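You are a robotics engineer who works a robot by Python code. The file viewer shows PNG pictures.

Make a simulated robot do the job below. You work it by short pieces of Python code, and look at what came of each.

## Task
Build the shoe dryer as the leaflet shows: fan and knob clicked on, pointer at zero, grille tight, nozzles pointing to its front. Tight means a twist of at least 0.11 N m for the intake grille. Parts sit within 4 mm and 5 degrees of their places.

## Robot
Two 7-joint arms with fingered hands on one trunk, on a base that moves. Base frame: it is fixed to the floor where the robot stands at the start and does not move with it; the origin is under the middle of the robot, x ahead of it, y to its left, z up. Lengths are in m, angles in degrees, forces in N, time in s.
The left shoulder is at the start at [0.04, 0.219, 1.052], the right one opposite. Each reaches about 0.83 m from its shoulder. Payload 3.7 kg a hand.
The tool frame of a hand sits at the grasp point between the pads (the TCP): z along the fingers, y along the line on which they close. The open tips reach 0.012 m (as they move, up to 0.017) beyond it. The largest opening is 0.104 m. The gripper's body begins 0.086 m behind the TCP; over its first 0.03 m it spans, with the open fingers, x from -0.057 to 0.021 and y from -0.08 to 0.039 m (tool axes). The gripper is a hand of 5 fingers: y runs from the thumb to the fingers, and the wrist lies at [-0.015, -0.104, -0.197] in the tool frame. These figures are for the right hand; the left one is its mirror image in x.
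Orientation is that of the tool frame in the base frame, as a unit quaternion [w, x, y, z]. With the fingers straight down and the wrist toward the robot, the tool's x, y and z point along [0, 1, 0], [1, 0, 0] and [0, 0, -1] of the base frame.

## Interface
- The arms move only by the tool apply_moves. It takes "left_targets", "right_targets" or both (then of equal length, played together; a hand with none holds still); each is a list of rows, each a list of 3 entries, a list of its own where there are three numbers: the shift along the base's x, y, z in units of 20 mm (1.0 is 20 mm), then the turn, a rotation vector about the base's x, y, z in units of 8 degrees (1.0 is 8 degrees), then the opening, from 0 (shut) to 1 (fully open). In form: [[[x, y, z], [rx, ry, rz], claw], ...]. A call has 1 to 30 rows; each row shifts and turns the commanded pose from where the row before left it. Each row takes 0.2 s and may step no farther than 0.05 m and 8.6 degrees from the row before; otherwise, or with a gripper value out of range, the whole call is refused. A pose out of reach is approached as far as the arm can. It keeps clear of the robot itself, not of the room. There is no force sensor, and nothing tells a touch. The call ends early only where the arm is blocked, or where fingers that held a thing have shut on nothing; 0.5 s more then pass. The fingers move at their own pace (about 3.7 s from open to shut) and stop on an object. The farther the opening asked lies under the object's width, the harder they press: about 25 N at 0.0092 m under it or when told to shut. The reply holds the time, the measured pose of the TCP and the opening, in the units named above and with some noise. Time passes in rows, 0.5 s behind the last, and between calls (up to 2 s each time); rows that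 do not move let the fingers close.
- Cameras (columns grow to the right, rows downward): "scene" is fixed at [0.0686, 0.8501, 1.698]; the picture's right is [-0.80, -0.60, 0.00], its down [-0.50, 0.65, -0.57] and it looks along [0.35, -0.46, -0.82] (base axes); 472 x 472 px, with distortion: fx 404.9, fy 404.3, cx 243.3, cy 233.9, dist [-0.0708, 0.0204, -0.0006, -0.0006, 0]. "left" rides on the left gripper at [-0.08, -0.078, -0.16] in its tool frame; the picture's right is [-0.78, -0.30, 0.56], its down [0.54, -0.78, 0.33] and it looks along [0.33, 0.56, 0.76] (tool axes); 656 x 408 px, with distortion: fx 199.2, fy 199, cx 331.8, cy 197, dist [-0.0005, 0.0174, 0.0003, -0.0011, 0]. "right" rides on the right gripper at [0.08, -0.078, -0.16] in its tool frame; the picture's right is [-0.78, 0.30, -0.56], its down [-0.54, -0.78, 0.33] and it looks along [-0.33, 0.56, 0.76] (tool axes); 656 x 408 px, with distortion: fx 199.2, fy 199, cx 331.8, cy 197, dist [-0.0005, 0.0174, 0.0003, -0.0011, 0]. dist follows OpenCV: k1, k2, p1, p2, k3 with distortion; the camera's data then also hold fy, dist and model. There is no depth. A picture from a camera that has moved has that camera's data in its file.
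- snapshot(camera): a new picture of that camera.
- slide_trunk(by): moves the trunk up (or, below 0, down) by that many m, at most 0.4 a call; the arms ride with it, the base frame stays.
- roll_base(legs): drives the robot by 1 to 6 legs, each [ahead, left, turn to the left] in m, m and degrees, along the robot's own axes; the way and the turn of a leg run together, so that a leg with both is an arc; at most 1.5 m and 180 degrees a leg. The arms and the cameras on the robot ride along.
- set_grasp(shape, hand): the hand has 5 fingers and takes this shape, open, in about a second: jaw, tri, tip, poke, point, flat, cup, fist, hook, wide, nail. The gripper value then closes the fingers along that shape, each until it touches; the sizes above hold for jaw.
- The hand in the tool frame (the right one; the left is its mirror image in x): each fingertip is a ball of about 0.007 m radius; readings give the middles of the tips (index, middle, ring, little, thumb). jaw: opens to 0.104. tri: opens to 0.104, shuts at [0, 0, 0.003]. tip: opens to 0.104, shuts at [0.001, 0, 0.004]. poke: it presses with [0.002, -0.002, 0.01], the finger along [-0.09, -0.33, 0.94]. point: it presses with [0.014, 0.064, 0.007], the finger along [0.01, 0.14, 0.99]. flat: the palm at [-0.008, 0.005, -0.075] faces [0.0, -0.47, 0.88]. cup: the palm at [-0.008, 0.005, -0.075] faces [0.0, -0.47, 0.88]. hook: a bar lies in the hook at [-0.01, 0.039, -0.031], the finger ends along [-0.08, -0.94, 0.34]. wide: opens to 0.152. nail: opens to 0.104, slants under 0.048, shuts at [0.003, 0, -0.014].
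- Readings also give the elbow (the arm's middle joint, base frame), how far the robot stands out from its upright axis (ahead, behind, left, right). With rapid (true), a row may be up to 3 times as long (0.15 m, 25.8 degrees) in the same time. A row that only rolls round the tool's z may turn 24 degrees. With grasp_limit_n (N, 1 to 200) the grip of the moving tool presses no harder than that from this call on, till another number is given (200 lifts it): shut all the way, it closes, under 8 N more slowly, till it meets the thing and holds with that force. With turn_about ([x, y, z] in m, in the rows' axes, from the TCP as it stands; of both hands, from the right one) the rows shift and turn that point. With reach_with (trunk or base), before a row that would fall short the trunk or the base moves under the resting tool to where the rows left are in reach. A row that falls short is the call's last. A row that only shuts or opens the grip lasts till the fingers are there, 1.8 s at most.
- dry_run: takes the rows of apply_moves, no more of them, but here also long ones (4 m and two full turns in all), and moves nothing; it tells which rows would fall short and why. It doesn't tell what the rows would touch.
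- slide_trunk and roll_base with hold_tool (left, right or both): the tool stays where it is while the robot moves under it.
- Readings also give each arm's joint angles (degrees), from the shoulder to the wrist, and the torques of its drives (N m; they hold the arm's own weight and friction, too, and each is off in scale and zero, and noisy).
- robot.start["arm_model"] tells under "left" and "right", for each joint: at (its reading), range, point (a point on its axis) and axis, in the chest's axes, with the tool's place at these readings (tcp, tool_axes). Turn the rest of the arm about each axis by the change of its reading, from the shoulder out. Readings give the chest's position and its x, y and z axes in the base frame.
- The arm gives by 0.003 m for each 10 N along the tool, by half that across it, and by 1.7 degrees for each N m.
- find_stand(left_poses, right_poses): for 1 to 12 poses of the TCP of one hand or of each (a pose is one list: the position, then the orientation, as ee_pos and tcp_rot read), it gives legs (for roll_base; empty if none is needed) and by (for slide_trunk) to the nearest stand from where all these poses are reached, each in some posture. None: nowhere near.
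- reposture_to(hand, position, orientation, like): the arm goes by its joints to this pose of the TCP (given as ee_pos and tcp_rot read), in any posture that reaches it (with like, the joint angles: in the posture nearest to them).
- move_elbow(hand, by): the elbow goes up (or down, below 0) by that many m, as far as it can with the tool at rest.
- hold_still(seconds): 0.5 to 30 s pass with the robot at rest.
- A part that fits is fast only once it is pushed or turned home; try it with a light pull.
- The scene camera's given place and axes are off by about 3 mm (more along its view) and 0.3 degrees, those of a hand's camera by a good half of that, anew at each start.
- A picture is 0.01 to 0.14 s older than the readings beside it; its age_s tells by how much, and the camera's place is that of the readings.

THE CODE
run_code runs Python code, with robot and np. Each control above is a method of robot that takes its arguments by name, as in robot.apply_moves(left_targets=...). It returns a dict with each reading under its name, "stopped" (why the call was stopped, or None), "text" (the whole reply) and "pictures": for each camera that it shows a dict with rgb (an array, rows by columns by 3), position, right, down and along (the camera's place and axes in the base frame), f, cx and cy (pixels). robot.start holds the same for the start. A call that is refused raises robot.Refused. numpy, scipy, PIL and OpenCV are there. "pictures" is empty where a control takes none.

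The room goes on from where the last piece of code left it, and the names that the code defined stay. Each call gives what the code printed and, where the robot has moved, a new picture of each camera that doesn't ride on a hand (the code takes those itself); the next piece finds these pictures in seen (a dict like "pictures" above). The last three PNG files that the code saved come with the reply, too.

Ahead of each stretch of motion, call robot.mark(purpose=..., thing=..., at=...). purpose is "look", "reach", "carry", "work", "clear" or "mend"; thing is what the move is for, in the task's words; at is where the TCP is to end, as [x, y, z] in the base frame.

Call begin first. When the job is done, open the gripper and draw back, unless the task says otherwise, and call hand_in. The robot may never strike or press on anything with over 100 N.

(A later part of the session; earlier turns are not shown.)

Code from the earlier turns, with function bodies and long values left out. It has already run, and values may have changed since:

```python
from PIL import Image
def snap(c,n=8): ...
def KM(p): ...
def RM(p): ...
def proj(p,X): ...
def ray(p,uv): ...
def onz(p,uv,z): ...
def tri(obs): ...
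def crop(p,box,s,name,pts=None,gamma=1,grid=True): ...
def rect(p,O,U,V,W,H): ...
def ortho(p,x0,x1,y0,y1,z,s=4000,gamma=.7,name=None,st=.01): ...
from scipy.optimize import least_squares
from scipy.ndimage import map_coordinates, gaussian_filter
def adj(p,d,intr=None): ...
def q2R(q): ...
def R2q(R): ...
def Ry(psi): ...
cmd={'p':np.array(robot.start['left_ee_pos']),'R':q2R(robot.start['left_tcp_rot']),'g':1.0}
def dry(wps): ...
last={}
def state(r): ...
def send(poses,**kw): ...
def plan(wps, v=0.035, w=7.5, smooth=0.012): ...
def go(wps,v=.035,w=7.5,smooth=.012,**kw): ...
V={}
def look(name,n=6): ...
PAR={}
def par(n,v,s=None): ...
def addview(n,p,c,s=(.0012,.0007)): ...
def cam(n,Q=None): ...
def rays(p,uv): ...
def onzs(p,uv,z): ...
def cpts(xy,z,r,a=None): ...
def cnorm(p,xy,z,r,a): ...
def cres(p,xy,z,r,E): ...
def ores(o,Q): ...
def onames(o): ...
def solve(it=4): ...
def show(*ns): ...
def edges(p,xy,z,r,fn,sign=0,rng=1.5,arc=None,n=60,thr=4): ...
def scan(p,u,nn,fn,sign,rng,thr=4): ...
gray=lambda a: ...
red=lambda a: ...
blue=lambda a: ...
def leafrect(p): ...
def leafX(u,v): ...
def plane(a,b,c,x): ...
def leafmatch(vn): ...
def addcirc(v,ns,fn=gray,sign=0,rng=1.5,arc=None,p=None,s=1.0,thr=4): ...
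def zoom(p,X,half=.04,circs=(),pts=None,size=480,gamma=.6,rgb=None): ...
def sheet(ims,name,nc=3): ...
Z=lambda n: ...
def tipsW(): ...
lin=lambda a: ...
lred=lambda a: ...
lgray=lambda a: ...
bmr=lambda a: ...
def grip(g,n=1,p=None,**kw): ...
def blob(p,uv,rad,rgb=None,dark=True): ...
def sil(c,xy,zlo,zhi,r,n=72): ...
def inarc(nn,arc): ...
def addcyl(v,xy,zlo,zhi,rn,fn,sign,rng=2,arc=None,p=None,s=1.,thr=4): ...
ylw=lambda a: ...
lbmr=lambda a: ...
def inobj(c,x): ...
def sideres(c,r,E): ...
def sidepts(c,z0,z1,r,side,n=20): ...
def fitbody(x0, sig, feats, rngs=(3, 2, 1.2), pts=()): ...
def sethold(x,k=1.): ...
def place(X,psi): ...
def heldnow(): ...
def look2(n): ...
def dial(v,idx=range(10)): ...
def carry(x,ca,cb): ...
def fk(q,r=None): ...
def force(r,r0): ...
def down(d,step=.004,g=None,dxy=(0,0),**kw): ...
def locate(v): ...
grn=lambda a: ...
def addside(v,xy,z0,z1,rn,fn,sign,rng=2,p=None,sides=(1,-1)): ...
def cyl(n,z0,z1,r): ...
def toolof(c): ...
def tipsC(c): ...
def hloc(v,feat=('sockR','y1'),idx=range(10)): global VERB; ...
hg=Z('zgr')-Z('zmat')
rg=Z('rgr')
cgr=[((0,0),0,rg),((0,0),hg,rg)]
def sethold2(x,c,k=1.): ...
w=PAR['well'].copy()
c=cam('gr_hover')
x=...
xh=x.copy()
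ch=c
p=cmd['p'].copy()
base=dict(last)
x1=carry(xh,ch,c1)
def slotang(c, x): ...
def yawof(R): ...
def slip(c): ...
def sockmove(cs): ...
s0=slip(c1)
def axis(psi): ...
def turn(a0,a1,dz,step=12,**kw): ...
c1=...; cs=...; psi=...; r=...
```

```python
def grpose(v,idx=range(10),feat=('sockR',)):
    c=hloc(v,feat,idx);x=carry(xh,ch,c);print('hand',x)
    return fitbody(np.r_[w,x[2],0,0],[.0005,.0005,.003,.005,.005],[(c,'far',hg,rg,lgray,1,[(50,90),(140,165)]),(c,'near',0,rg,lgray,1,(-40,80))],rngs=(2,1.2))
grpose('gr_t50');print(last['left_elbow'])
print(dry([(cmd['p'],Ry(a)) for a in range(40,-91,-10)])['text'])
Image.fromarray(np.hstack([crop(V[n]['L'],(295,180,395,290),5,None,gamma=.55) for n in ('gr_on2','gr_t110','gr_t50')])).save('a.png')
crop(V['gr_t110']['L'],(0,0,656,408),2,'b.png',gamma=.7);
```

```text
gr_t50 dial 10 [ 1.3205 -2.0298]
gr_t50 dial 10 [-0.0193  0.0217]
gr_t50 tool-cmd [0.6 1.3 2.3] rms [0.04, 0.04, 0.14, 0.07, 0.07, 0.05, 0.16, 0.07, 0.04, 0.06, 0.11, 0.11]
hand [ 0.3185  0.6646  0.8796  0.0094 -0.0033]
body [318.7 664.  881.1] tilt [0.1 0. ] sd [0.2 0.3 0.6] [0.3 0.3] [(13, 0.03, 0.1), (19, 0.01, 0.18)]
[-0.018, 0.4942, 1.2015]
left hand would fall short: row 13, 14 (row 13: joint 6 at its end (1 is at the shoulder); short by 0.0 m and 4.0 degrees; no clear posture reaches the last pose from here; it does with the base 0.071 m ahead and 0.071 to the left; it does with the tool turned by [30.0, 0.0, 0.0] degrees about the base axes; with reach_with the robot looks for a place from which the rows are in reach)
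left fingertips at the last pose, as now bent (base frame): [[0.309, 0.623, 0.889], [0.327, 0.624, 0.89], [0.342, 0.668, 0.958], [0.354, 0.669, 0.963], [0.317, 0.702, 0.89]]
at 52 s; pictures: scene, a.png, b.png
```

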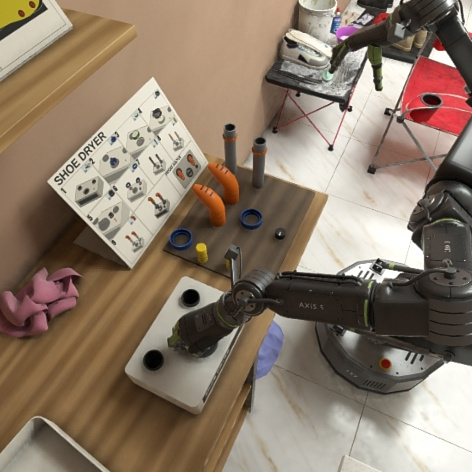

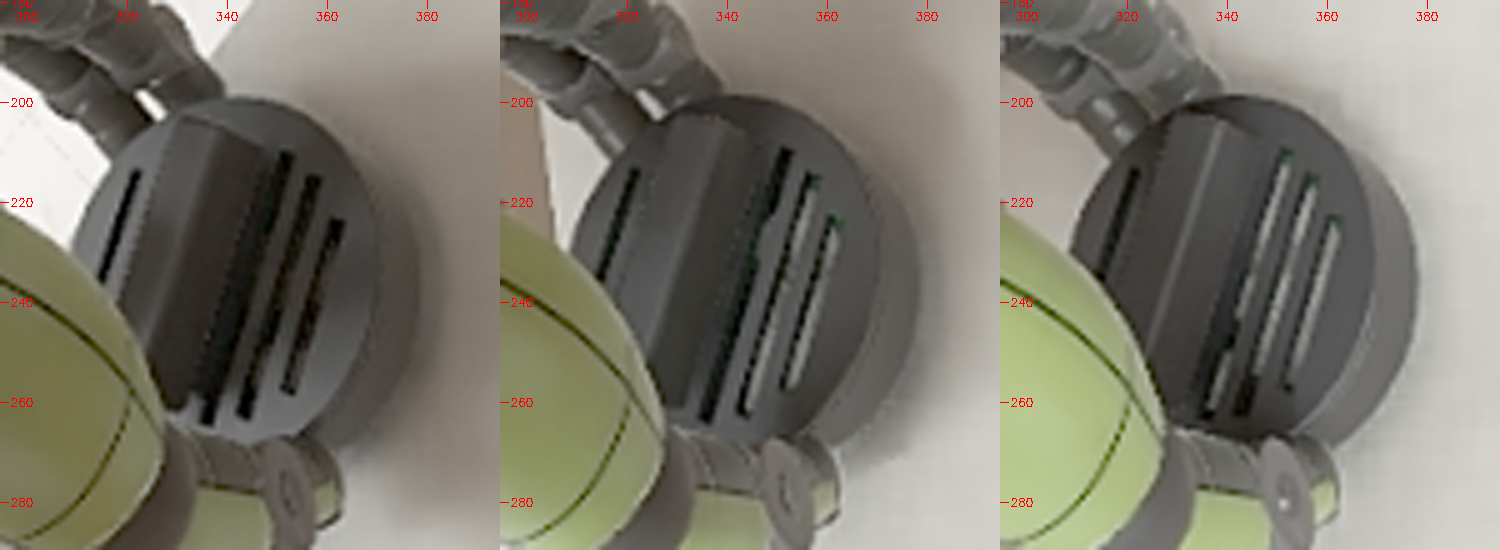

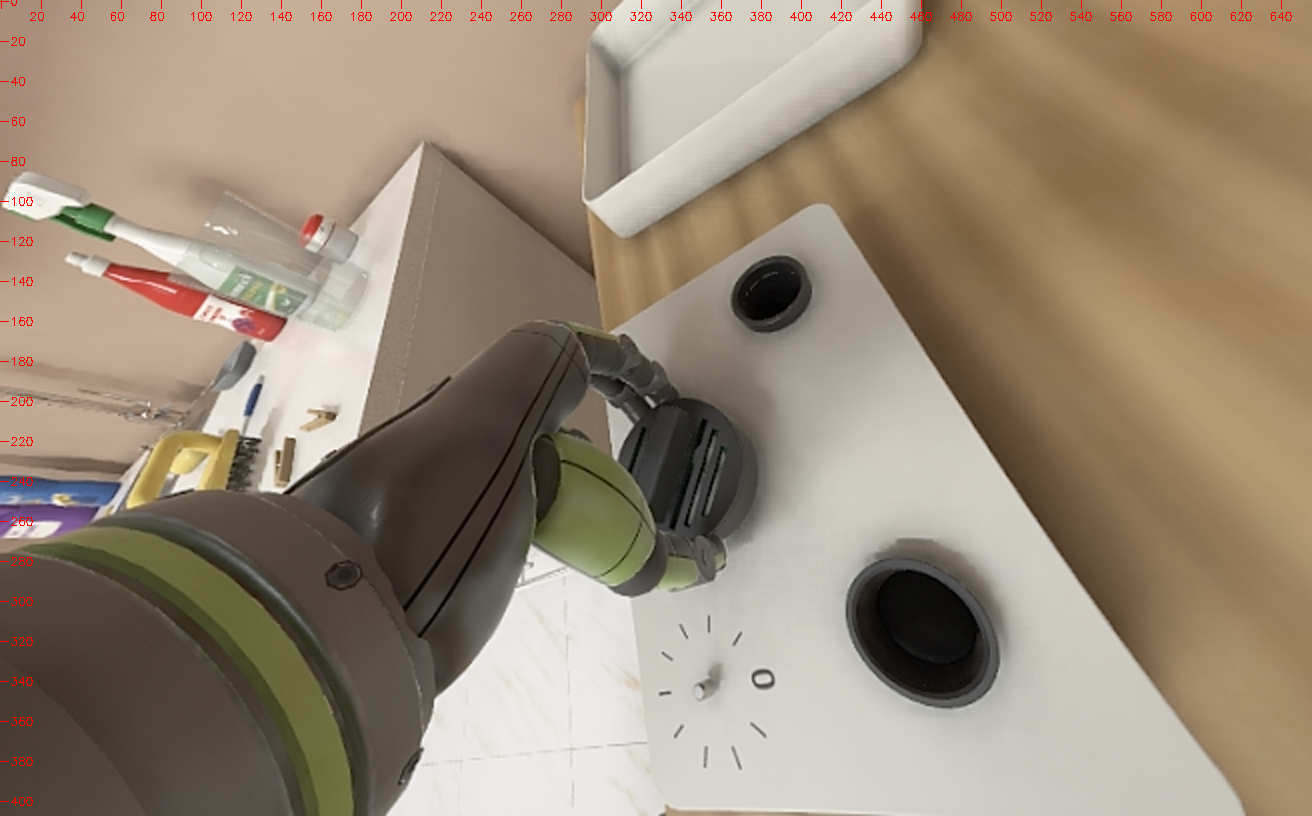

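```python
for a in (-10,-66):
    r=turn(psi,a,.0004,step=8.5);psi=a
    c1,cs=look2('gr_t%d'%a);sl=slip(c1)-s0;print('slip',sl)
    if a==-10: grpose('gr_t%d'%a)
    else: grpose('gr_t%d'%a,[],('sockR',))
    print(PAR['vgr_t%d'%a])
    if abs(sl)>3.5 or np.abs(PAR['vgr_t%d'%a][:3]).max()>.01 or r['stopped']: break
crop(c1,(0,0,656,408),2,'a.png',gamma=.7);
```

```text
t 53.7 stop None cmd [0.3178 0.6632 0.8928] err mm [-0.9 -1.   1.7] rot err [ 0.12 -0.5   0.18] w 0.0634
  q [59.4, 108.2, -65.2, 75.6, 126.9, -60.6, -48.5] tq [2.41, 9.12, 4.7, -0.49, 0.3, 0.33, 0.06]
cam in cmd frame [-0.079  -0.0788 -0.1631] [0.3382 0.5628 0.7542]
slip -0.41563157544160845
gr_t-10 dial 10 [-1.1398 -0.0565]
gr_t-10 dial 10 [-0.0164 -0.0311]
gr_t-10 tool-cmd [0.8 0.9 2.6] rms [0.05, 0.07, 0.04, 0.02, 0.13, 0.06, 0.09, 0.04, 0.09, 0.08, 0.15, 0.29]
hand [ 0.3185  0.6642  0.8795  0.0111 -0.0084]
body [318.4 664.2 880.9] tilt [ 0.  -0.1] sd [0.3 0.2 0.6] [0.3 0.3] [(13, 0.06, 0.23), (19, 0.0, 0.14)]
[-0.0002 -0.0004 -0.0002  0.0011  0.      0.0003]
t 55.4 stop None cmd [0.3178 0.6632 0.8924] err mm [0.1 0.5 1.3] rot err [-0.49 -0.46  0.01] w 0.0622
  q [76.4, 78.3, -49.6, 30.4, 101.8, -114.9, -105.6] tq [5.6, 4.39, 1.62, 1.64, 0.28, -0.22, 0.08]
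cam in cmd frame [-0.0805 -0.0802 -0.161 ] [0.3363 0.5655 0.7531]
slip -1.81481917258904
gr_t-66 tool-cmd [0.  0.  1.5] rms []
hand [ 0.3178  0.6633  0.878  -0.0039 -0.014 ]
body [317.1 664.1 880.1] tilt [-0.  -0.1] sd [0.4 0.3 0.7] [0.3 0.3] [(12, 0.09, 0.13), (17, 0.06, 0.23)]
[0. 0. 0. 0. 0. 0.]
at 55 s; pictures: scene, a.png
```

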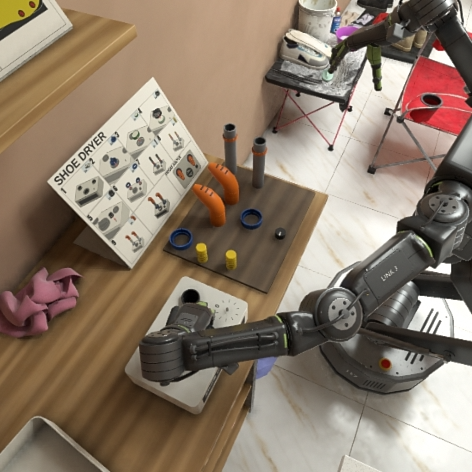

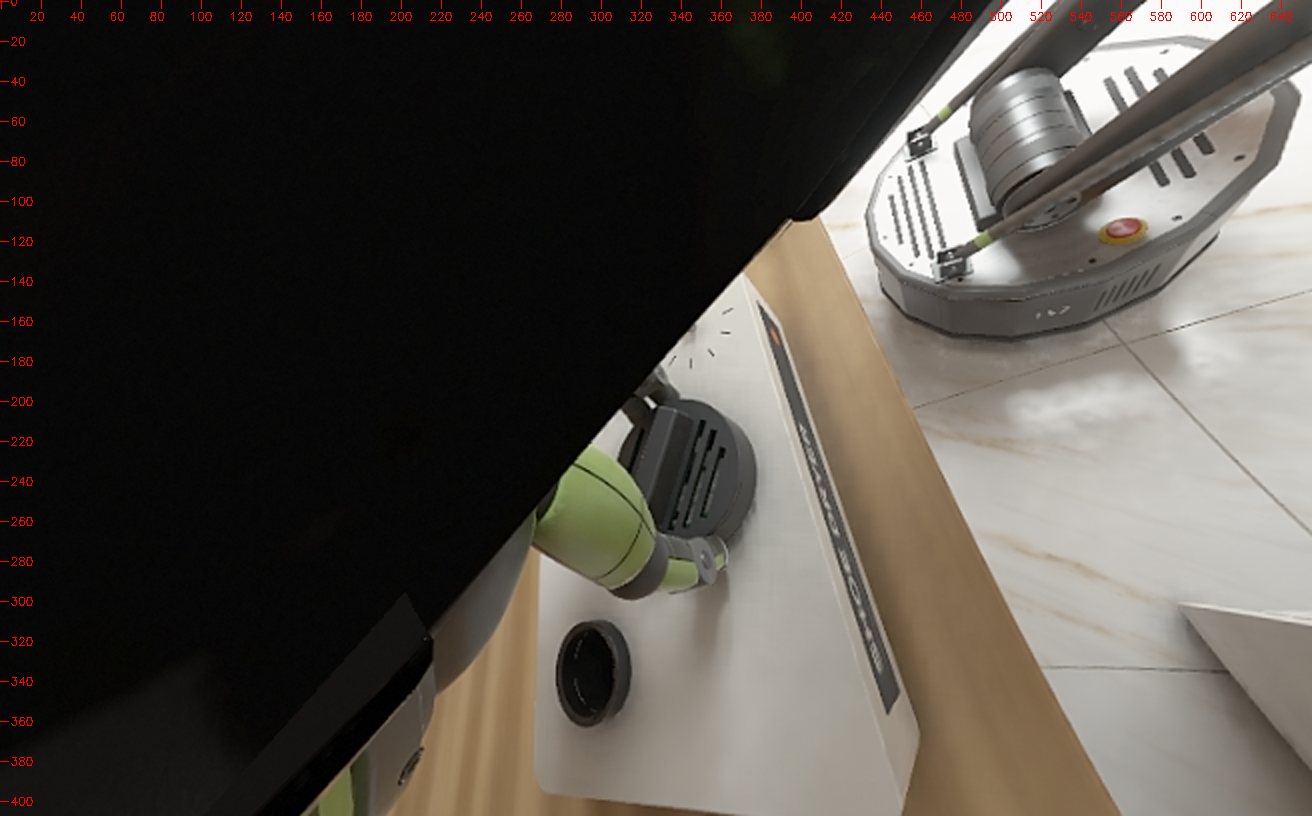

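```python
for v,idx,ft in [('gr_on2',[0,1],('sockR','sockL')),('gr_t110',[0,1,2,3,5,6,7,8,9],('sockR','sockL')),('gr_t50',range(10),('sockR',)),('gr_t-10',range(10),('sockR',)),('gr_t-66',[4,5,6,7],('sockL',))]:
    c=hloc(v,ft,idx);x=carry(xh,ch,c);print('hand',x)
    x=fitbody(np.r_[w,x[2],0,0],[.0002,.0002,.003,.003,.003],[(c,'far',hg,rg,lgray,1,[(50,90)]),(c,'near',0,rg,lgray,1,(-40,80))],rngs=(2,1.2));print(slotang(c,x))
Image.fromarray(np.hstack([crop(V[n]['L'],(295,180,395,290),5,None,gamma=.55) for n in ('gr_t50','gr_t-10','gr_t-66')])).save('a.png')
D=np.array([PAR['d%d'%i] for i in range(10)]);kc=least_squares(lambda x:np.hypot(*(D[1:]-x[:2]).T)-x[2],[.32,.57,.02]).x;print(kc,np.degrees(np.arctan2(*(D-kc[:2]).T[::-1])));ks=kc[:2]
sheet([zoom(cam(v),np.r_[ks,.882],.012,[(ks,.886,.003)],size=460,gamma=1.3) for v in('L0','L4','L9','gr_t110','gr_t50','gr_t-10')],'b.png')
```

```text
gr_on2 dial 2 [-0.1882  0.2532]
gr_on2 dial 2 [-0.1812  0.2694]
gr_on2 tool-cmd [ 0.3 -0.1  2.7] rms [0.08, 0.46, 0.47, 0.19, 0.28, 0.14]
hand [ 0.3182  0.6639  0.881  -0.0038 -0.0015]
body [318.6 664.1 882.5] tilt [-0. -0.] sd [0.2 0.2 1.2] [0.2 0.2] [(6, 0.08, 0.13), (1, -0.35, 0.0)]
126.73914004522618
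gr_t110 dial 9 [0.6297 0.2987]
gr_t110 dial 9 [-0.0336  0.0501]
gr_t110 tool-cmd [0.5 0.6 2.5] rms [0.08, 0.12, 0.1, 0.06, 0.04, 0.07, 0.17, 0.06, 0.03, 0.25, 0.19, 0.3, 0.18]
hand [0.3185 0.6642 0.8803 0.001  0.0027]
body [318.7 664.2 880.4] tilt [-0.  0.] sd [0.2 0.2 0.6] [0.2 0.2] [(6, 0.2, 0.07), (17, -0.07, 0.39)]
66.65494638621179
gr_t50 dial 10 [-0.022   0.0214]
gr_t50 dial 10 [-0.0183  0.0226]
gr_t50 tool-cmd [0.6 1.3 2.3] rms [0.04, 0.04, 0.14, 0.07, 0.07, 0.05, 0.16, 0.07, 0.04, 0.06, 0.11, 0.11]
hand [ 0.3185  0.6646  0.8796  0.0094 -0.0033]
body [318.7 664.1 880.6] tilt [0. 0.] sd [0.1 0.2 0.5] [0.2 0.2] [(6, 0.08, 0.07), (19, -0.01, 0.17)]
8.307056970796339
gr_t-10 dial 10 [-0.0223 -0.0264]
gr_t-10 dial 10 [-0.0133 -0.0328]
gr_t-10 tool-cmd [0.8 0.9 2.6] rms [0.05, 0.07, 0.04, 0.02, 0.13, 0.06, 0.09, 0.04, 0.09, 0.08, 0.15, 0.29]
hand [ 0.3185  0.6642  0.8795  0.0111 -0.0084]
body [318.6 664.2 880.5] tilt [ 0. -0.] sd [0.2 0.1 0.5] [0.2 0.2] [(6, 0.01, 0.08), (19, -0.04, 0.13)]
126.79131209472365
gr_t-66 dial 3 [ 1.2732 -0.6264]
gr_t-66 dial 3 [0.0655 0.0093]
gr_t-66 tool-cmd [1.4 0.4 1.4] rms [0.11, 0.11, 0.03, 0.19, 0.12]
hand [ 0.3192  0.6637  0.878  -0.0046 -0.0141]
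body [318.7 664.3 879.4] tilt [-0.  0.] sd [0.2 0.2 0.6] [0.2 0.2] [(5, 0.02, 0.08), (17, -0.03, 0.22)]
69.26156202962005
[0.3213 0.5749 0.0231] [  12.5542  -27.8622  -63.1467  -98.1353 -133.0913 -167.9243  156.8779  122.0501   87.1728   51.8332]
at 55 s; pictures: a.png, b.png
```

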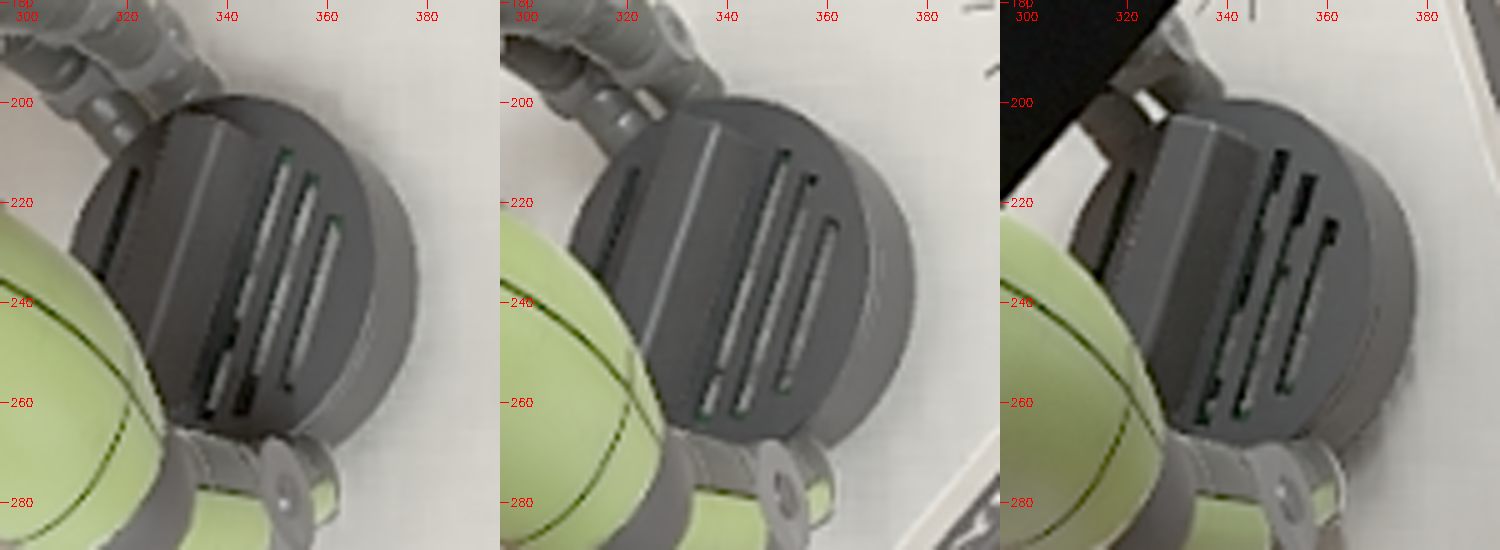

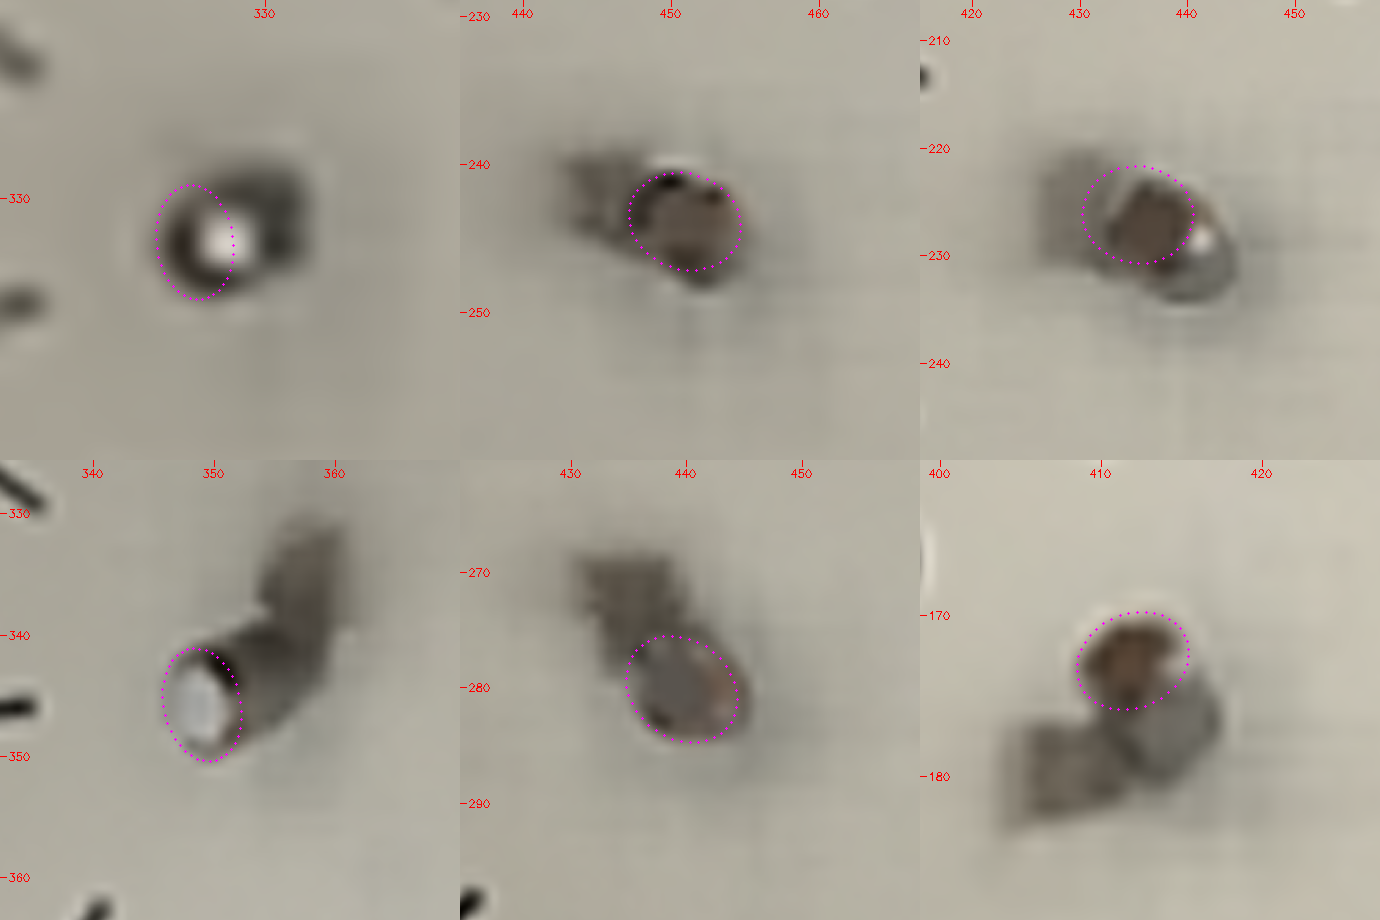

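```python
d=dry([(cmd['p'],Ry(a)) for a in list(range(-51,160,15))+list(range(144,-40,-15))]);print(d['text'])
if 'every row' in d['text']:
    p=cmd['p']+[0,0,.002]
    r=send([(p,cmd['R'],.81)]*2)
    r=turn(psi,159,0,step=15);psi=159
    r=send([(cmd['p']-[0,0,.0005],cmd['R'],.7)]+[(cmd['p']-[0,0,.0005],cmd['R'],0)],grasp_limit_n=9)
    c1,cs=look2('gr_u0');c1=hloc('gr_u0',('sockR','sockL'),[0,1])
    x=fitbody(np.r_[w,.879,0,0],[.0002,.0002,.003,.003,.003],[(c1,'far',hg,rg,lgray,1,[(50,90),(140,165)]),(c1,'near',0,rg,lgray,1,(-40,80))],rngs=(2,1.2));print(slotang(c1,x),sockmove(cs))
    sheet([zoom(inobj(k,x),np.zeros(3),.06,cgr,size=600) for k in (c1,cs)],'b.png',2)
```

```text
every row is in reach
left fingertips at the last pose, as now bent (base frame): [[0.344, 0.634, 0.888], [0.354, 0.648, 0.889], [0.328, 0.687, 0.957], [0.334, 0.697, 0.962], [0.285, 0.687, 0.889]]
t 56.3 stop None cmd [0.3178 0.6632 0.8944] err mm [ 0.4  0.  -0.5] rot err [-0.34 -0.07  0.01] w 0.0834
  q [77.0, 78.0, -49.7, 30.1, 100.8, -115.1, -105.6] tq [7.18, 4.5, 2.65, 2.23, 0.54, -0.31, 0.09]
t 59.8 stop None cmd [0.3178 0.6639 0.8944] err mm [-1.6 -1.3 -0.3] rot err [-0.16  0.03  0.22] w 0.0831
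  q [-38.0, 132.9, -16.0, 64.3, 125.6, -88.0, 133.6] tq [10.41, 11.06, 0.96, -4.42, -0.69, -0.43, 0.09]
t 61.5 stop None cmd [0.3178 0.6639 0.8939] err mm [-1.2 -1.1  0.5] rot err [-0.22  0.12 -0.19] w 0.062
  q [-38.0, 133.0, -16.0, 64.2, 125.5, -87.9, 133.3] tq [10.18, 11.62, 0.52, -4.56, -0.77, -0.6, 0.16]
cam in cmd frame [-0.081  -0.079  -0.1607] [0.3347 0.556  0.7609]
gr_u0 dial 2 [ 0.8646 -0.1863]
gr_u0 dial 2 [-0.0515  0.015 ]
gr_u0 tool-cmd [ 0.3 -1.  -0.3] rms [0.15, 0.12, 0.31, 0.14, 0.31, 0.14]
body [318.6 664.2 879.7] tilt [-0.  0.] sd [0.2 0.1 0.4] [0.2 0.2] [(12, 0.08, 0.25), (9, 0.14, 0.15)]
body [370.9 755.1 876.6] tilt [-0. -0.] sd [0.2 0.2 0. ] [0. 0.] [(34, 0.07, 0.08), (38, 0.09, 0.1)]
69.42182883938644 [-0.  0.]
at 61 s; pictures: scene, b.png
```

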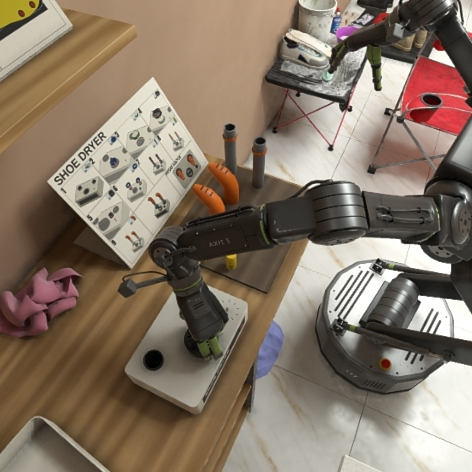

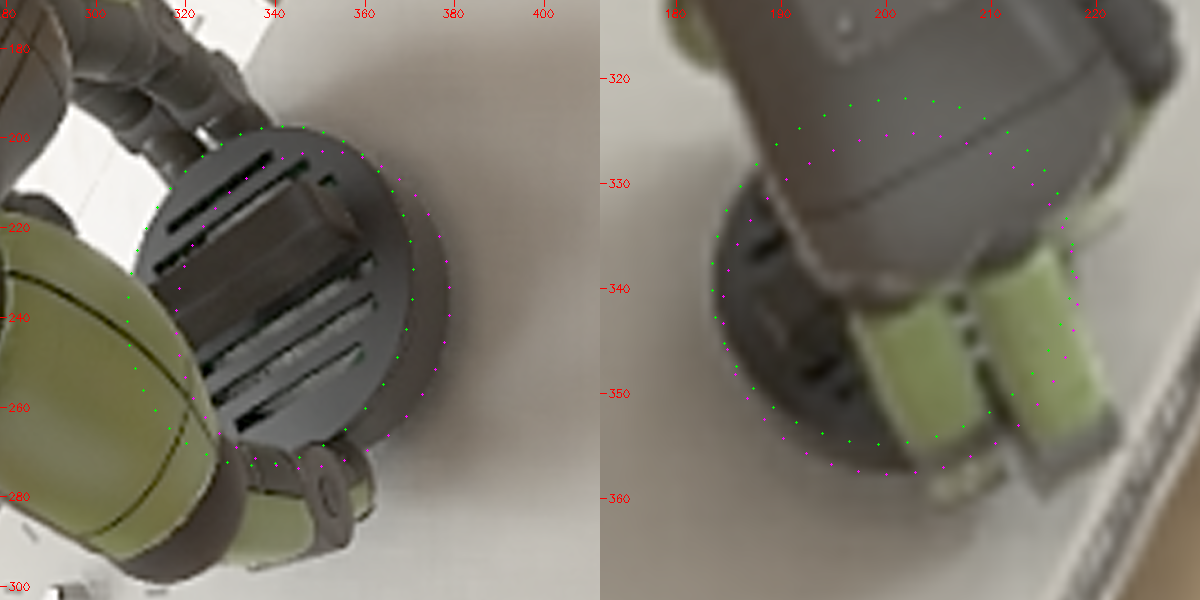

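```python
xh=x.copy();ch=c1;s0=slip(c1)
def wrap(a,m=180): return (a+m/2)%m-m/2
def grcheck(v,a):
    c,cs=look2(v);c=hloc(v,('sockR','sockL') if a>70 else ('sockR',),[0,1] if a>125 else [0,1,2,3,7,8,9] if a>70 else range(10))
    x=carry(xh,ch,c);print('hand',x)
    x=fitbody(np.r_[w,x[2],0,0],[.0002,.0002,.003,.003,.003],[(c,'far',hg,rg,lgray,1,[(50,90)]),(c,'near',0,rg,lgray,1,(-40,80))],rngs=(2,1.2))
    sl=wrap(slip(c)-s0);sm=sockmove(cs);print('slots',slotang(c,x),'slip',sl,'housing',sm*1000);return c,cs,sl,sm
for a,dz in ((99,.002),(39,.0007),(-11,.0006)):
    r=turn(psi,a,dz,step=10);psi=a
    c1,cs,sl,sm=grcheck('gr_u%d'%a,a)
    if abs(sl)>4 or np.linalg.norm(sm)>.002 or r['stopped']: break
crop(c1,(0,0,656,408),2,'a.png',gamma=.7);
```

```text
t 63.2 stop None cmd [0.3178 0.6636 0.8919] err mm [-1.2 -1.2  1.6] rot err [-0.11 -0.12 -0.17] w 0.0636
  q [-10.6, 133.7, -32.2, 96.2, 94.4, -54.2, 106.3] tq [6.37, 12.77, 2.36, -2.94, -0.25, 0.18, 0.11]
cam in cmd frame [-0.0796 -0.0779 -0.1622] [0.3321 0.5544 0.7631]
gr_u99 dial 7 [0.6247 0.3777]
gr_u99 dial 7 [-0.006   0.0357]
gr_u99 tool-cmd [-0.7  0.1  0.9] rms [0.03, 0.03, 0.08, 0.08, 0.13, 0.05, 0.01, 0.18, 0.2, 0.24]
hand [ 0.3186  0.6639  0.879   0.0003 -0.0039]
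body [318.7 664.2 878.7] tilt [-0.  0.] sd [0.2 0.2 0.6] [0.2 0.2] [(5, 0.19, 0.16), (16, -0.02, 0.28)]
body [370.9 755.1 876.6] tilt [-0. -0.] sd [0.2 0.2 0. ] [0. 0.] [(34, 0.06, 0.07), (38, 0.07, 0.1)]
slots 12.474195143204724 slip 2.970719324555219 housing [0.0337 0.0136]
t 64.9 stop None cmd [0.3178 0.6633 0.8912] err mm [-1.4 -0.6  1.8] rot err [ 0.05 -0.15 -0.18] w 0.0638
  q [22.9, 125.2, -53.5, 98.1, 101.5, -29.1, 31.0] tq [1.82, 12.68, 4.35, -1.19, 0.3, 0.21, 0.17]
cam in cmd frame [-0.0784 -0.0778 -0.1626] [0.3302 0.5576 0.7616]
gr_u39 dial 10 [-0.3558 -0.824 ]
gr_u39 dial 10 [ 0.0242 -0.0099]
gr_u39 tool-cmd [-0.5  0.9  1.4] rms [0.02, 0.06, 0.08, 0.09, 0.05, 0.05, 0.06, 0.08, 0.15, 0.03, 0.1, 0.13]
hand [ 0.3182  0.663   0.8787 -0.0028 -0.0054]
body [318.6 664.1 878.9] tilt [0. 0.] sd [0.1 0.2 0.5] [0.2 0.2] [(5, 0.07, 0.13), (19, 0.0, 0.1)]
body [371.  755.  876.6] tilt [-0. -0.] sd [0.2 0.2 0. ] [0. 0.] [(34, 0.05, 0.08), (38, 0.06, 0.09)]
slots 131.0875218107672 slip 2.1727918803463666 housing [ 0.0586 -0.0103]
t 66.2 stop None cmd [0.3178 0.6632 0.8906] err mm [-0.3  0.5  1.1] rot err [ 0.23 -0.1  -0.28] w 0.0628
  q [56.2, 108.2, -63.6, 75.0, 128.7, -60.4, -50.5] tq [1.5, 8.09, 5.07, 0.49, 0.97, -0.44, 0.24]
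cam in cmd frame [-0.0797 -0.0776 -0.1613] [0.3358 0.5592 0.758 ]
gr_u-11 dial 10 [ 0.6496 -0.6176]
gr_u-11 dial 10 [-0.0161 -0.0261]
gr_u-11 tool-cmd [1.3 1.4 1.2] rms [0.07, 0.1, 0.09, 0.05, 0.13, 0.0, 0.05, 0.1, 0.07, 0.05, 0.15, 0.1]
hand [ 0.3188  0.6632  0.8779  0.0009 -0.0052]
body [318.6 664.2 878.4] tilt [-0. -0.] sd [0.2 0.1 0.5] [0.2 0.2] [(5, -0.03, 0.08), (19, -0.03, 0.13)]
body [371.  755.  876.6] tilt [-0. -0.] sd [0.2 0.2 0. ] [0. 0.] [(34, 0.04, 0.09), (38, 0.06, 0.1)]
slots 80.21808662828396 slip 0.43623731489596196 housing [ 0.079 -0.054]
at 66 s; pictures: scene, a.png
```

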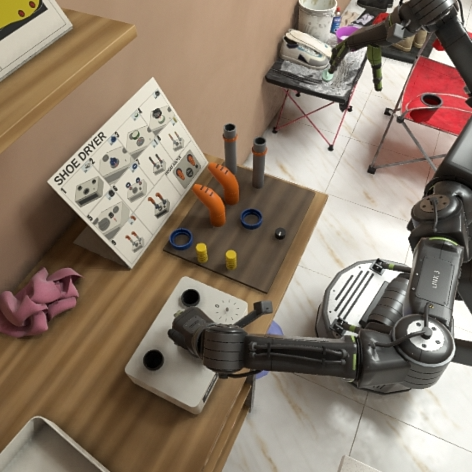

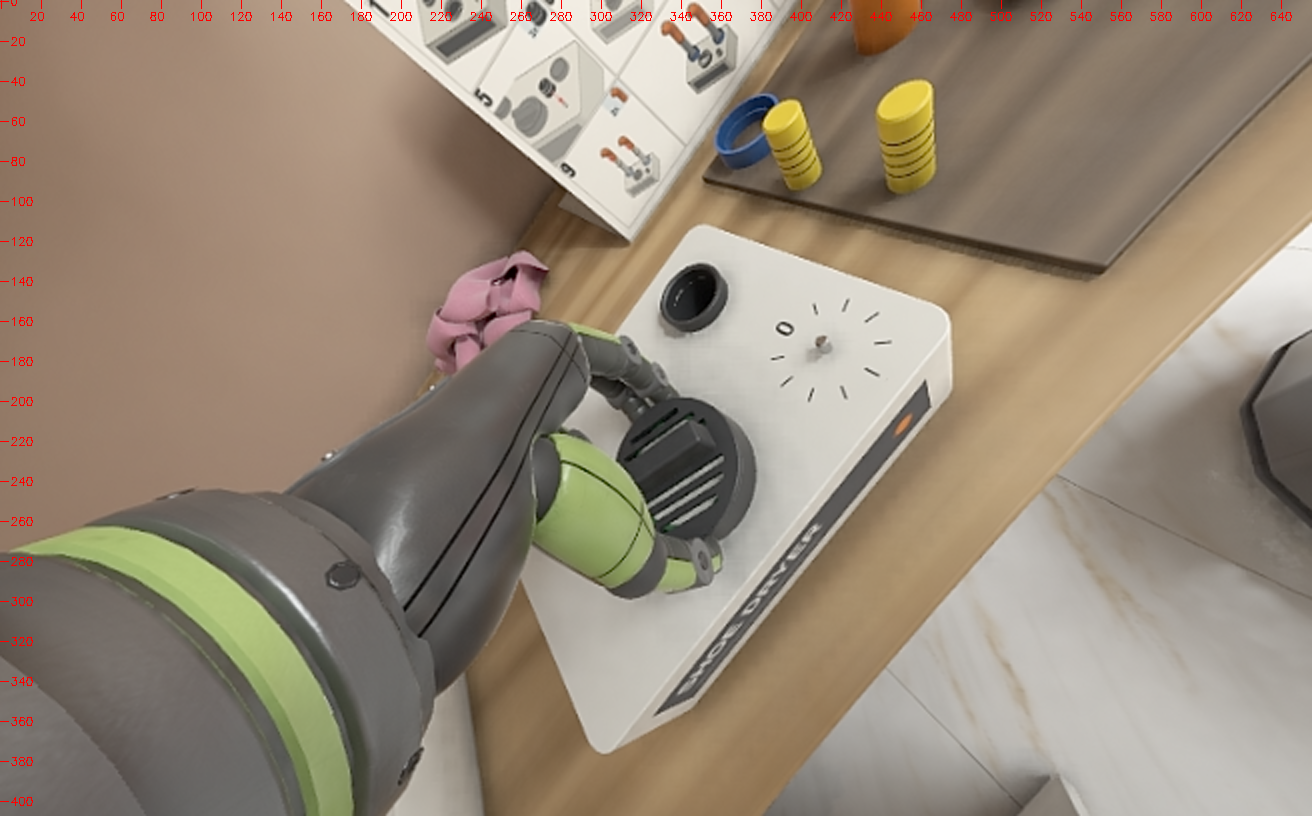

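```python
r=turn(psi,-36,.0002,step=10);psi=-36
c1,cs=look2('gr_u-36');sl=wrap(slip(c1)-s0);print('slip',sl)
def regrip(tag,z=.8925):
    global psi,xh,ch,s0
    d=dry([(cmd['p'],Ry(a)) for a in list(range(psi+15,160,15))+list(range(144,-40,-15))]);assert 'every row' in d['text'],d['text']
    p=np.r_[cmd['p'][:2],z+.001]
    r=send([(p,cmd['R'],.81)]*2)
    r=turn(psi,159,0,step=15);psi=159
    p=np.r_[cmd['p'][:2],z]
    r=send([(p,cmd['R'],.7),(p,cmd['R'],0)],grasp_limit_n=9)
    c1,cs=look2(tag);c1=hloc(tag,('sockR','sockL'),[0,1])
    x=fitbody(np.r_[w,.878,0,0],[.0002,.0002,.003,.003,.003],[(c1,'far',hg,rg,lgray,1,[(50,90),(140,165)]),(c1,'near',0,rg,lgray,1,(-40,80))],rngs=(2,1.2));print(slotang(c1,x),sockmove(cs))
    xh=x.copy();ch=c1;s0=slip(c1)
if abs(sl)<5:
    regrip('gr_v0')
    for a,dz in ((109,.0012),(59,.0004),(9,.0004),(-31,.0003)):
        r=turn(psi,a,dz,step=10);psi=a
        c1,cs,sl,sm=grcheck('gr_v%d'%a,a)
        if abs(sl)>5 or np.linalg.norm(sm)>.002 or r['stopped']: break
crop(c1,(0,0,656,408),2,'a.png',gamma=.7);
```

```text
t 67.2 stop None cmd [0.3178 0.6632 0.8904] err mm [-0.5 -0.4  1.9] rot err [ 0.36 -0.2   0.16] w 0.0639
  q [58.9, 97.8, -57.7, 58.5, 128.1, -82.7, -75.4] tq [3.58, 7.79, 4.1, 0.83, 0.9, -1.04, 0.27]
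cam in cmd frame [-0.0807 -0.0765 -0.1618] [0.341  0.5542 0.7594]
slip 0.2690089801469213
t 68.0 stop None cmd [0.3178 0.6632 0.8935] err mm [-0.5 -1.9  0.1] rot err [ 0.15 -0.05  0.1 ] w 0.082
  q [58.9, 97.8, -57.3, 58.6, 127.9, -83.2, -75.0] tq [4.11, 9.12, 5.28, -0.7, 0.58, 0.15, 0.11]
t 71.1 stop None cmd [0.3178 0.6639 0.8935] err mm [-0.7 -0.7 -0.8] rot err [-0.28 -0.19  0.38] w 0.0844
  q [-37.7, 131.3, -13.7, 63.9, 123.2, -89.4, 134.6] tq [10.3, 11.48, 1.62, -4.44, -0.57, -0.52, 0.11]
t 72.7 stop None cmd [0.3178 0.6639 0.8925] err mm [-2.  -0.4 -0.9] rot err [-0.19 -0.13  0.06] w 0.0648
  q [-37.6, 131.3, -13.8, 64.2, 123.0, -89.1, 134.5] tq [10.52, 12.55, 1.27, -4.34, -0.47, -0.44, 0.11]
cam in cmd frame [-0.0812 -0.077  -0.1615] [0.3368 0.5539 0.7614]
gr_v0 dial 2 [-0.044  -0.4815]
gr_v0 dial 2 [-0.0286  0.0841]
gr_v0 tool-cmd [-0.5 -0.3 -0.3] rms [0.05, 0.09, 0.38, 0.2, 0.26, 0.13]
body [318.6 664.3 878.2] tilt [-0.  0.] sd [0.2 0.1 0.4] [0.2 0.2] [(12, 0.1, 0.11), (11, 0.08, 0.18)]
body [370.9 755.  876.6] tilt [-0. -0.] sd [0.2 0.2 0. ] [0. 0.] [(34, 0.06, 0.07), (38, 0.08, 0.09)]
55.278040142904494 [0. 0.]
t 74.2 stop None cmd [0.3178 0.6637 0.8913] err mm [-2.1  0.1 -0.2] rot err [ 0.13 -0.09 -0.11] w 0.0633
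  q [-13.3, 131.6, -27.3, 92.8, 96.0, -62.9, 112.9] tq [7.25, 13.28, 3.72, -3.74, -0.17, -0.18, 0.01]
cam in cmd frame [-0.0801 -0.0777 -0.161 ] [0.3323 0.5583 0.7602]
gr_v109 dial 7 [ 0.6512 -0.4018]
gr_v109 dial 7 [-0.0231  0.0641]
gr_v109 tool-cmd [-0.5  0.7  0.3] rms [0.08, 0.05, 0.04, 0.1, 0.24, 0.13, 0.1, 0.26, 0.2, 0.18]
hand [ 0.3187  0.6639  0.8776  0.0071 -0.002 ]
body [318.7 664.2 877. ] tilt [-0.  0.] sd [0.2 0.2 0.6] [0.2 0.2] [(5, 0.22, 0.09), (18, -0.05, 0.3)]
body [370.9 755.  876.6] tilt [-0. -0.] sd [0.2 0.2 0. ] [0. 0.] [(34, 0.06, 0.07), (38, 0.06, 0.1)]
slots 5.816391946467789 slip 1.0801593370135265 housing [ 0.0464 -0.0307]
t 75.6 stop None cmd [0.3178 0.6634 0.8909] err mm [-1.7 -0.1  0.5] rot err [0.25 0.05 0.15] w 0.064
  q [10.1, 129.4, -46.4, 101.7, 85.5, -33.9, 70.4] tq [4.6, 14.22, 4.94, -1.64, 0.17, 0.66, 0.03]
cam in cmd frame [-0.0799 -0.0771 -0.1611] [0.338  0.5593 0.7569]
gr_v59 dial 10 [-1.0696 -0.6348]
gr_v59 dial 10 [-0.0125 -0.0205]
gr_v59 tool-cmd [0.  1.3 0.5] rms [0.06, 0.04, 0.07, 0.08, 0.04, 0.04, 0.07, 0.06, 0.03, 0.07, 0.13, 0.13]
hand [ 0.3182  0.6633  0.8774  0.0074 -0.0016]
body [318.8 664.1 877.3] tilt [0. 0.] sd [0.1 0.2 0.5] [0.2 0.2] [(5, 0.14, 0.04), (18, 0.01, 0.13)]
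body [371.  755.1 876.6] tilt [-0. -0.] sd [0.2 0.2 0. ] [0. 0.] [(34, 0.06, 0.09), (38, 0.08, 0.11)]
slots 132.35099215522746 slip -1.0807640259530729 housing [0.0838 0.0586]
t 77.1 stop None cmd [0.3178 0.6632 0.8905] err mm [ 1.3 -2.9  0.9] rot err [ 0.11 -0.4   0.24] w 0.0644
  q [48.6, 114.7, -62.7, 86.7, 120.9, -44.4, -23.0] tq [2.29, 12.32, 5.24, -2.91, -0.43, 0.76, -0.37]
cam in cmd frame [-0.0817 -0.0765 -0.162 ] [0.3362 0.5593 0.7578]
gr_v9 dial 10 [-0.491  -0.3952]
gr_v9 dial 10 [-0.0039 -0.0116]
gr_v9 tool-cmd [ 2.2 -1.3  1.1] rms [0.04, 0.04, 0.04, 0.06, 0.05, 0.02, 0.05, 0.04, 0.05, 0.03, 0.09, 0.12]
hand [ 0.3193  0.6607  0.8776 -0.0012 -0.009 ]
body [318.5 664.1 877.9] tilt [-0. -0.] sd [0.2 0.2 0.5] [0.2 0.2] [(6, 0.01, 0.1), (19, -0.01, 0.09)]
body [371.  755.  876.6] tilt [-0. -0.] sd [0.2 0.2 0. ] [0. 0.] [(34, 0.05, 0.08), (38, 0.06, 0.09)]
slots 127.3134783805263 slip 41.64835396246772 housing [ 0.0641 -0.0446]
at 77 s; pictures: scene, a.png
```

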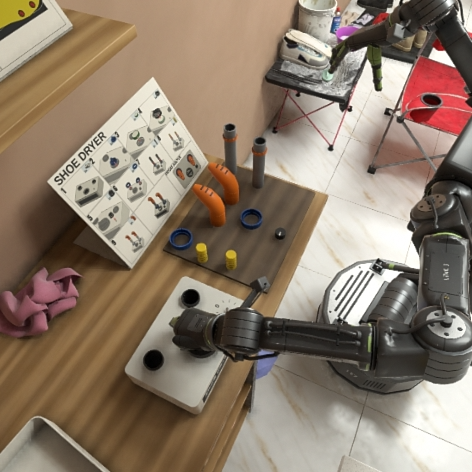

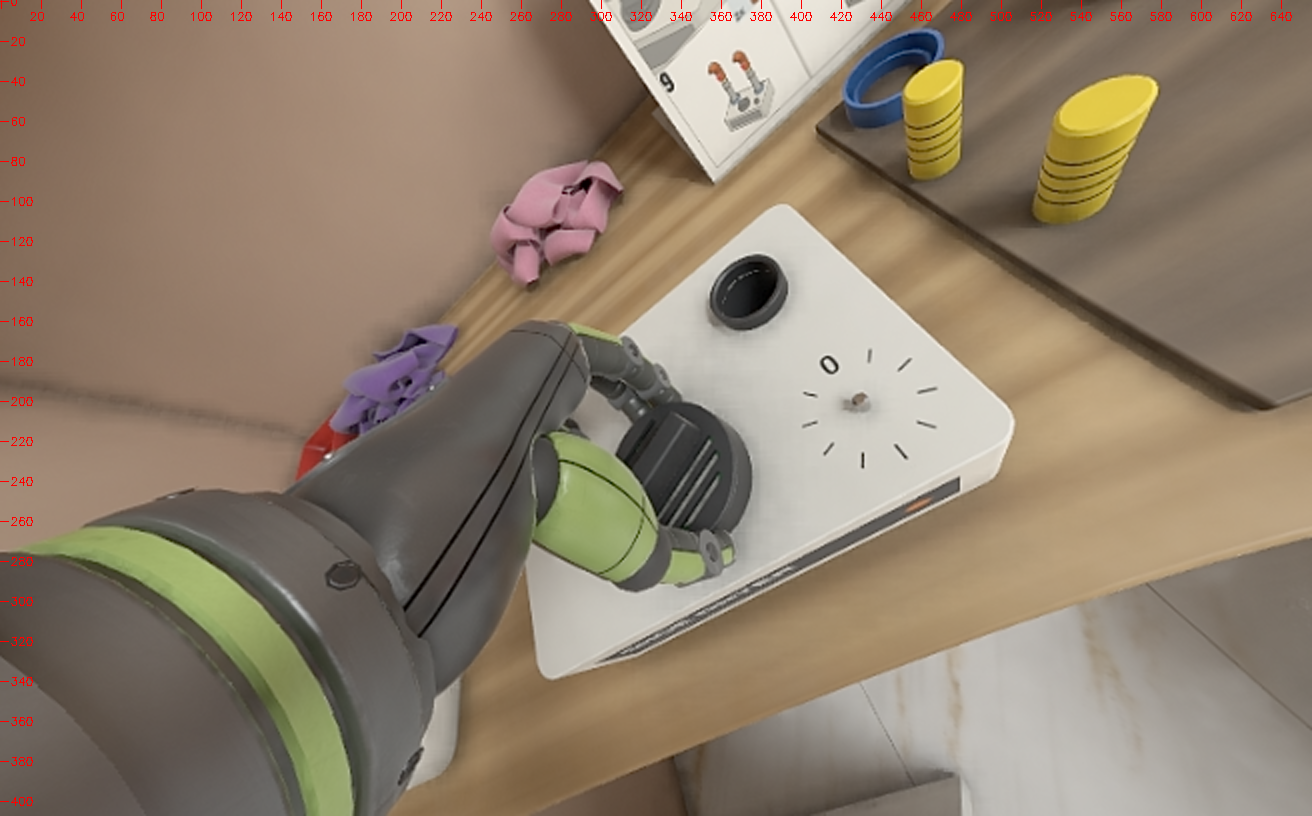

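```python
tight=dict(last)
def pointer(c,x,h,R=.0135):
    gx,gy=np.meshgrid(np.arange(-.016,.016,.0002),np.arange(-.016,.016,.0002));q=inobj(c,x)
    u=proj(q,np.c_[gx.ravel(),gy.ravel(),np.full(gx.size,h)]);v=map_coordinates(lgray(c['rgb']),[u[:,1],u[:,0]],order=1).reshape(gx.shape)
    m=np.hypot(gx,gy)<R;bg=np.median(v[m]);d=np.maximum(v-bg-.25*(v[np.hypot(gx,gy)<.01].max()-bg),0)*m
    from scipy.ndimage import label
    lb,n=label(d>0);k=1+np.argmax([np.sum(d*(lb==i+1)*(np.hypot(gx,gy)<.01)) for i in range(n)]);d=d*(lb==k)
    cx,cy=(d*gx).sum()/d.sum(),(d*gy).sum()/d.sum();z=np.sum(d*((gx-cx)+1j*(gy-cy))**2)
    a1=np.degrees(np.arctan2(cy,cx));a2=a1+wrap(np.degrees(np.angle(z))/2-a1)
    return round(a1,1),round(a2,1),round(np.hypot(cx,cy)*1000,1)
kn=PAR['knob'].copy();hk=Z('zknob')-Z('zmat');print(kn,hk,Z('rknob'))
for v in['L0','R0','L1','L2','fil_pre','fil_grip']: print(v,[pointer(cam(v),np.r_[kn,Z('zmat'),0,0],hk+d) for d in(0,.001)])
wp=[((.318,.663,.94),Ry(9)),((.35,.4,.93),Ry(70)),((*kn,.87),Ry(85)),((*kn,.826),Ry(85)),((*kn,.91),Ry(85)),((*ks,.93),Ry(-12)),((*ks,.89),Ry(-12))]
print(dry(wp)['text'])
```

```text
[0.3639 0.2966] 0.016715345948733806 0.014160118146938875
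L0 [(np.float64(111.0), np.float64(110.4), np.float64(7.7)), (np.float64(111.8), np.float64(110.4), np.float64(7.8))]
R0 [(np.float64(109.9), np.float64(110.4), np.float64(8.2)), (np.float64(111.9), np.float64(110.4), np.float64(7.9))]
L1 [(np.float64(116.9), np.float64(111.0), np.float64(7.2)), (np.float64(114.8), np.float64(111.0), np.float64(7.3))]
L2 [(np.float64(117.1), np.float64(110.7), np.float64(6.5)), (np.float64(114.4), np.float64(110.7), np.float64(6.8))]
fil_pre [(np.float64(109.1), np.float64(111.4), np.float64(7.1)), (np.float64(110.6), np.float64(111.4), np.float64(7.2))]
fil_grip [(np.float64(107.7), np.float64(111.1), np.float64(6.9)), (np.float64(109.7), np.float64(111.1), np.float64(7.1))]
every row is in reach
left fingertips at the last pose, as now bent (base frame): [[0.355, 0.558, 0.886], [0.36, 0.575, 0.886], [0.322, 0.599, 0.956], [0.324, 0.611, 0.961], [0.281, 0.578, 0.886]]
at 77 s; pictures: scene
```

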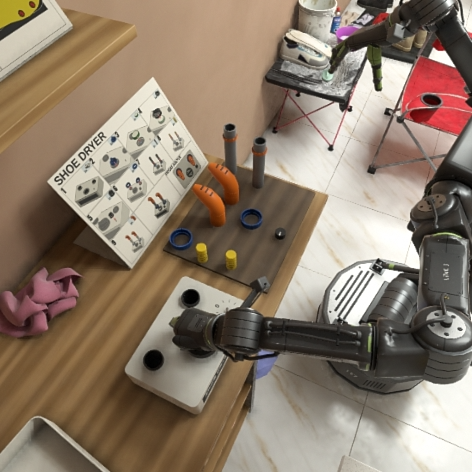

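```python
robot.mark(purpose='clear',thing='intake grille',at=[.318,.663,.945])
r=send([(cmd['p']+[0,0,.001],cmd['R'],.82)]);force(tight,r)
robot.mark(purpose='reach',thing='knob',at=[float(kn[0]),float(kn[1]),.8255])
r=go([((.318,.663,.945),Ry(9),.82),((.35,.42,.93),Ry(65),.44),((*kn,.88),Ry(80),.44),((*kn,.86),Ry(80),.44)])
c,cs=look2('kn_pre');print(r['left_fingertips'])
crop(c,(0,0,656,408),2,'a.png',gamma=.8,pts=proj(c,tipsC(c)))
sheet([zoom(inobj(cs,np.r_[w,Z('ztop'),0,0]),np.zeros(3),.055,cgr,size=600),zoom(c,np.r_[kn,.84],.05,cyl('knob','zmat','zknob','rknob'),tipsC(c),size=600)],'b.png',2)
```

```text
t 77.7 stop None cmd [0.3178 0.6632 0.8915] err mm [-1.6  0.1 -0.4] rot err [-0.06 -0.25 -0.08] w 0.0699
  q [48.9, 114.8, -62.9, 86.5, 121.2, -45.0, -23.9] tq [2.37, 11.11, 5.51, -2.32, 0.2, 0.56, 0.1]
  force on hand [ 0.5 -2.8  0.3] Nm [-0.08  0.01  0.37]
t 81.2 stop None cmd [0.3639 0.2966 0.86  ] err mm [-1.6  0.6  0.9] rot err [0.02 0.23 0.13] w 0.0459
  q [-45.1, 138.5, 38.4, 130.8, 88.1, -90.2, 154.9] tq [10.08, 5.39, 3.64, -1.27, -0.26, -0.59, 0.16]
cam in cmd frame [-0.0796 -0.0778 -0.1611] [0.3378 0.557  0.7587]
[[-0.0094, 0.03, 0.0044], [0.0088, 0.0299, 0.0042], [0.025, -0.007, -0.0557], [0.036, -0.008, -0.0612], [-0.0005, -0.0307, 0.0025]]
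at 81 s; pictures: scene, a.png, b.png
```

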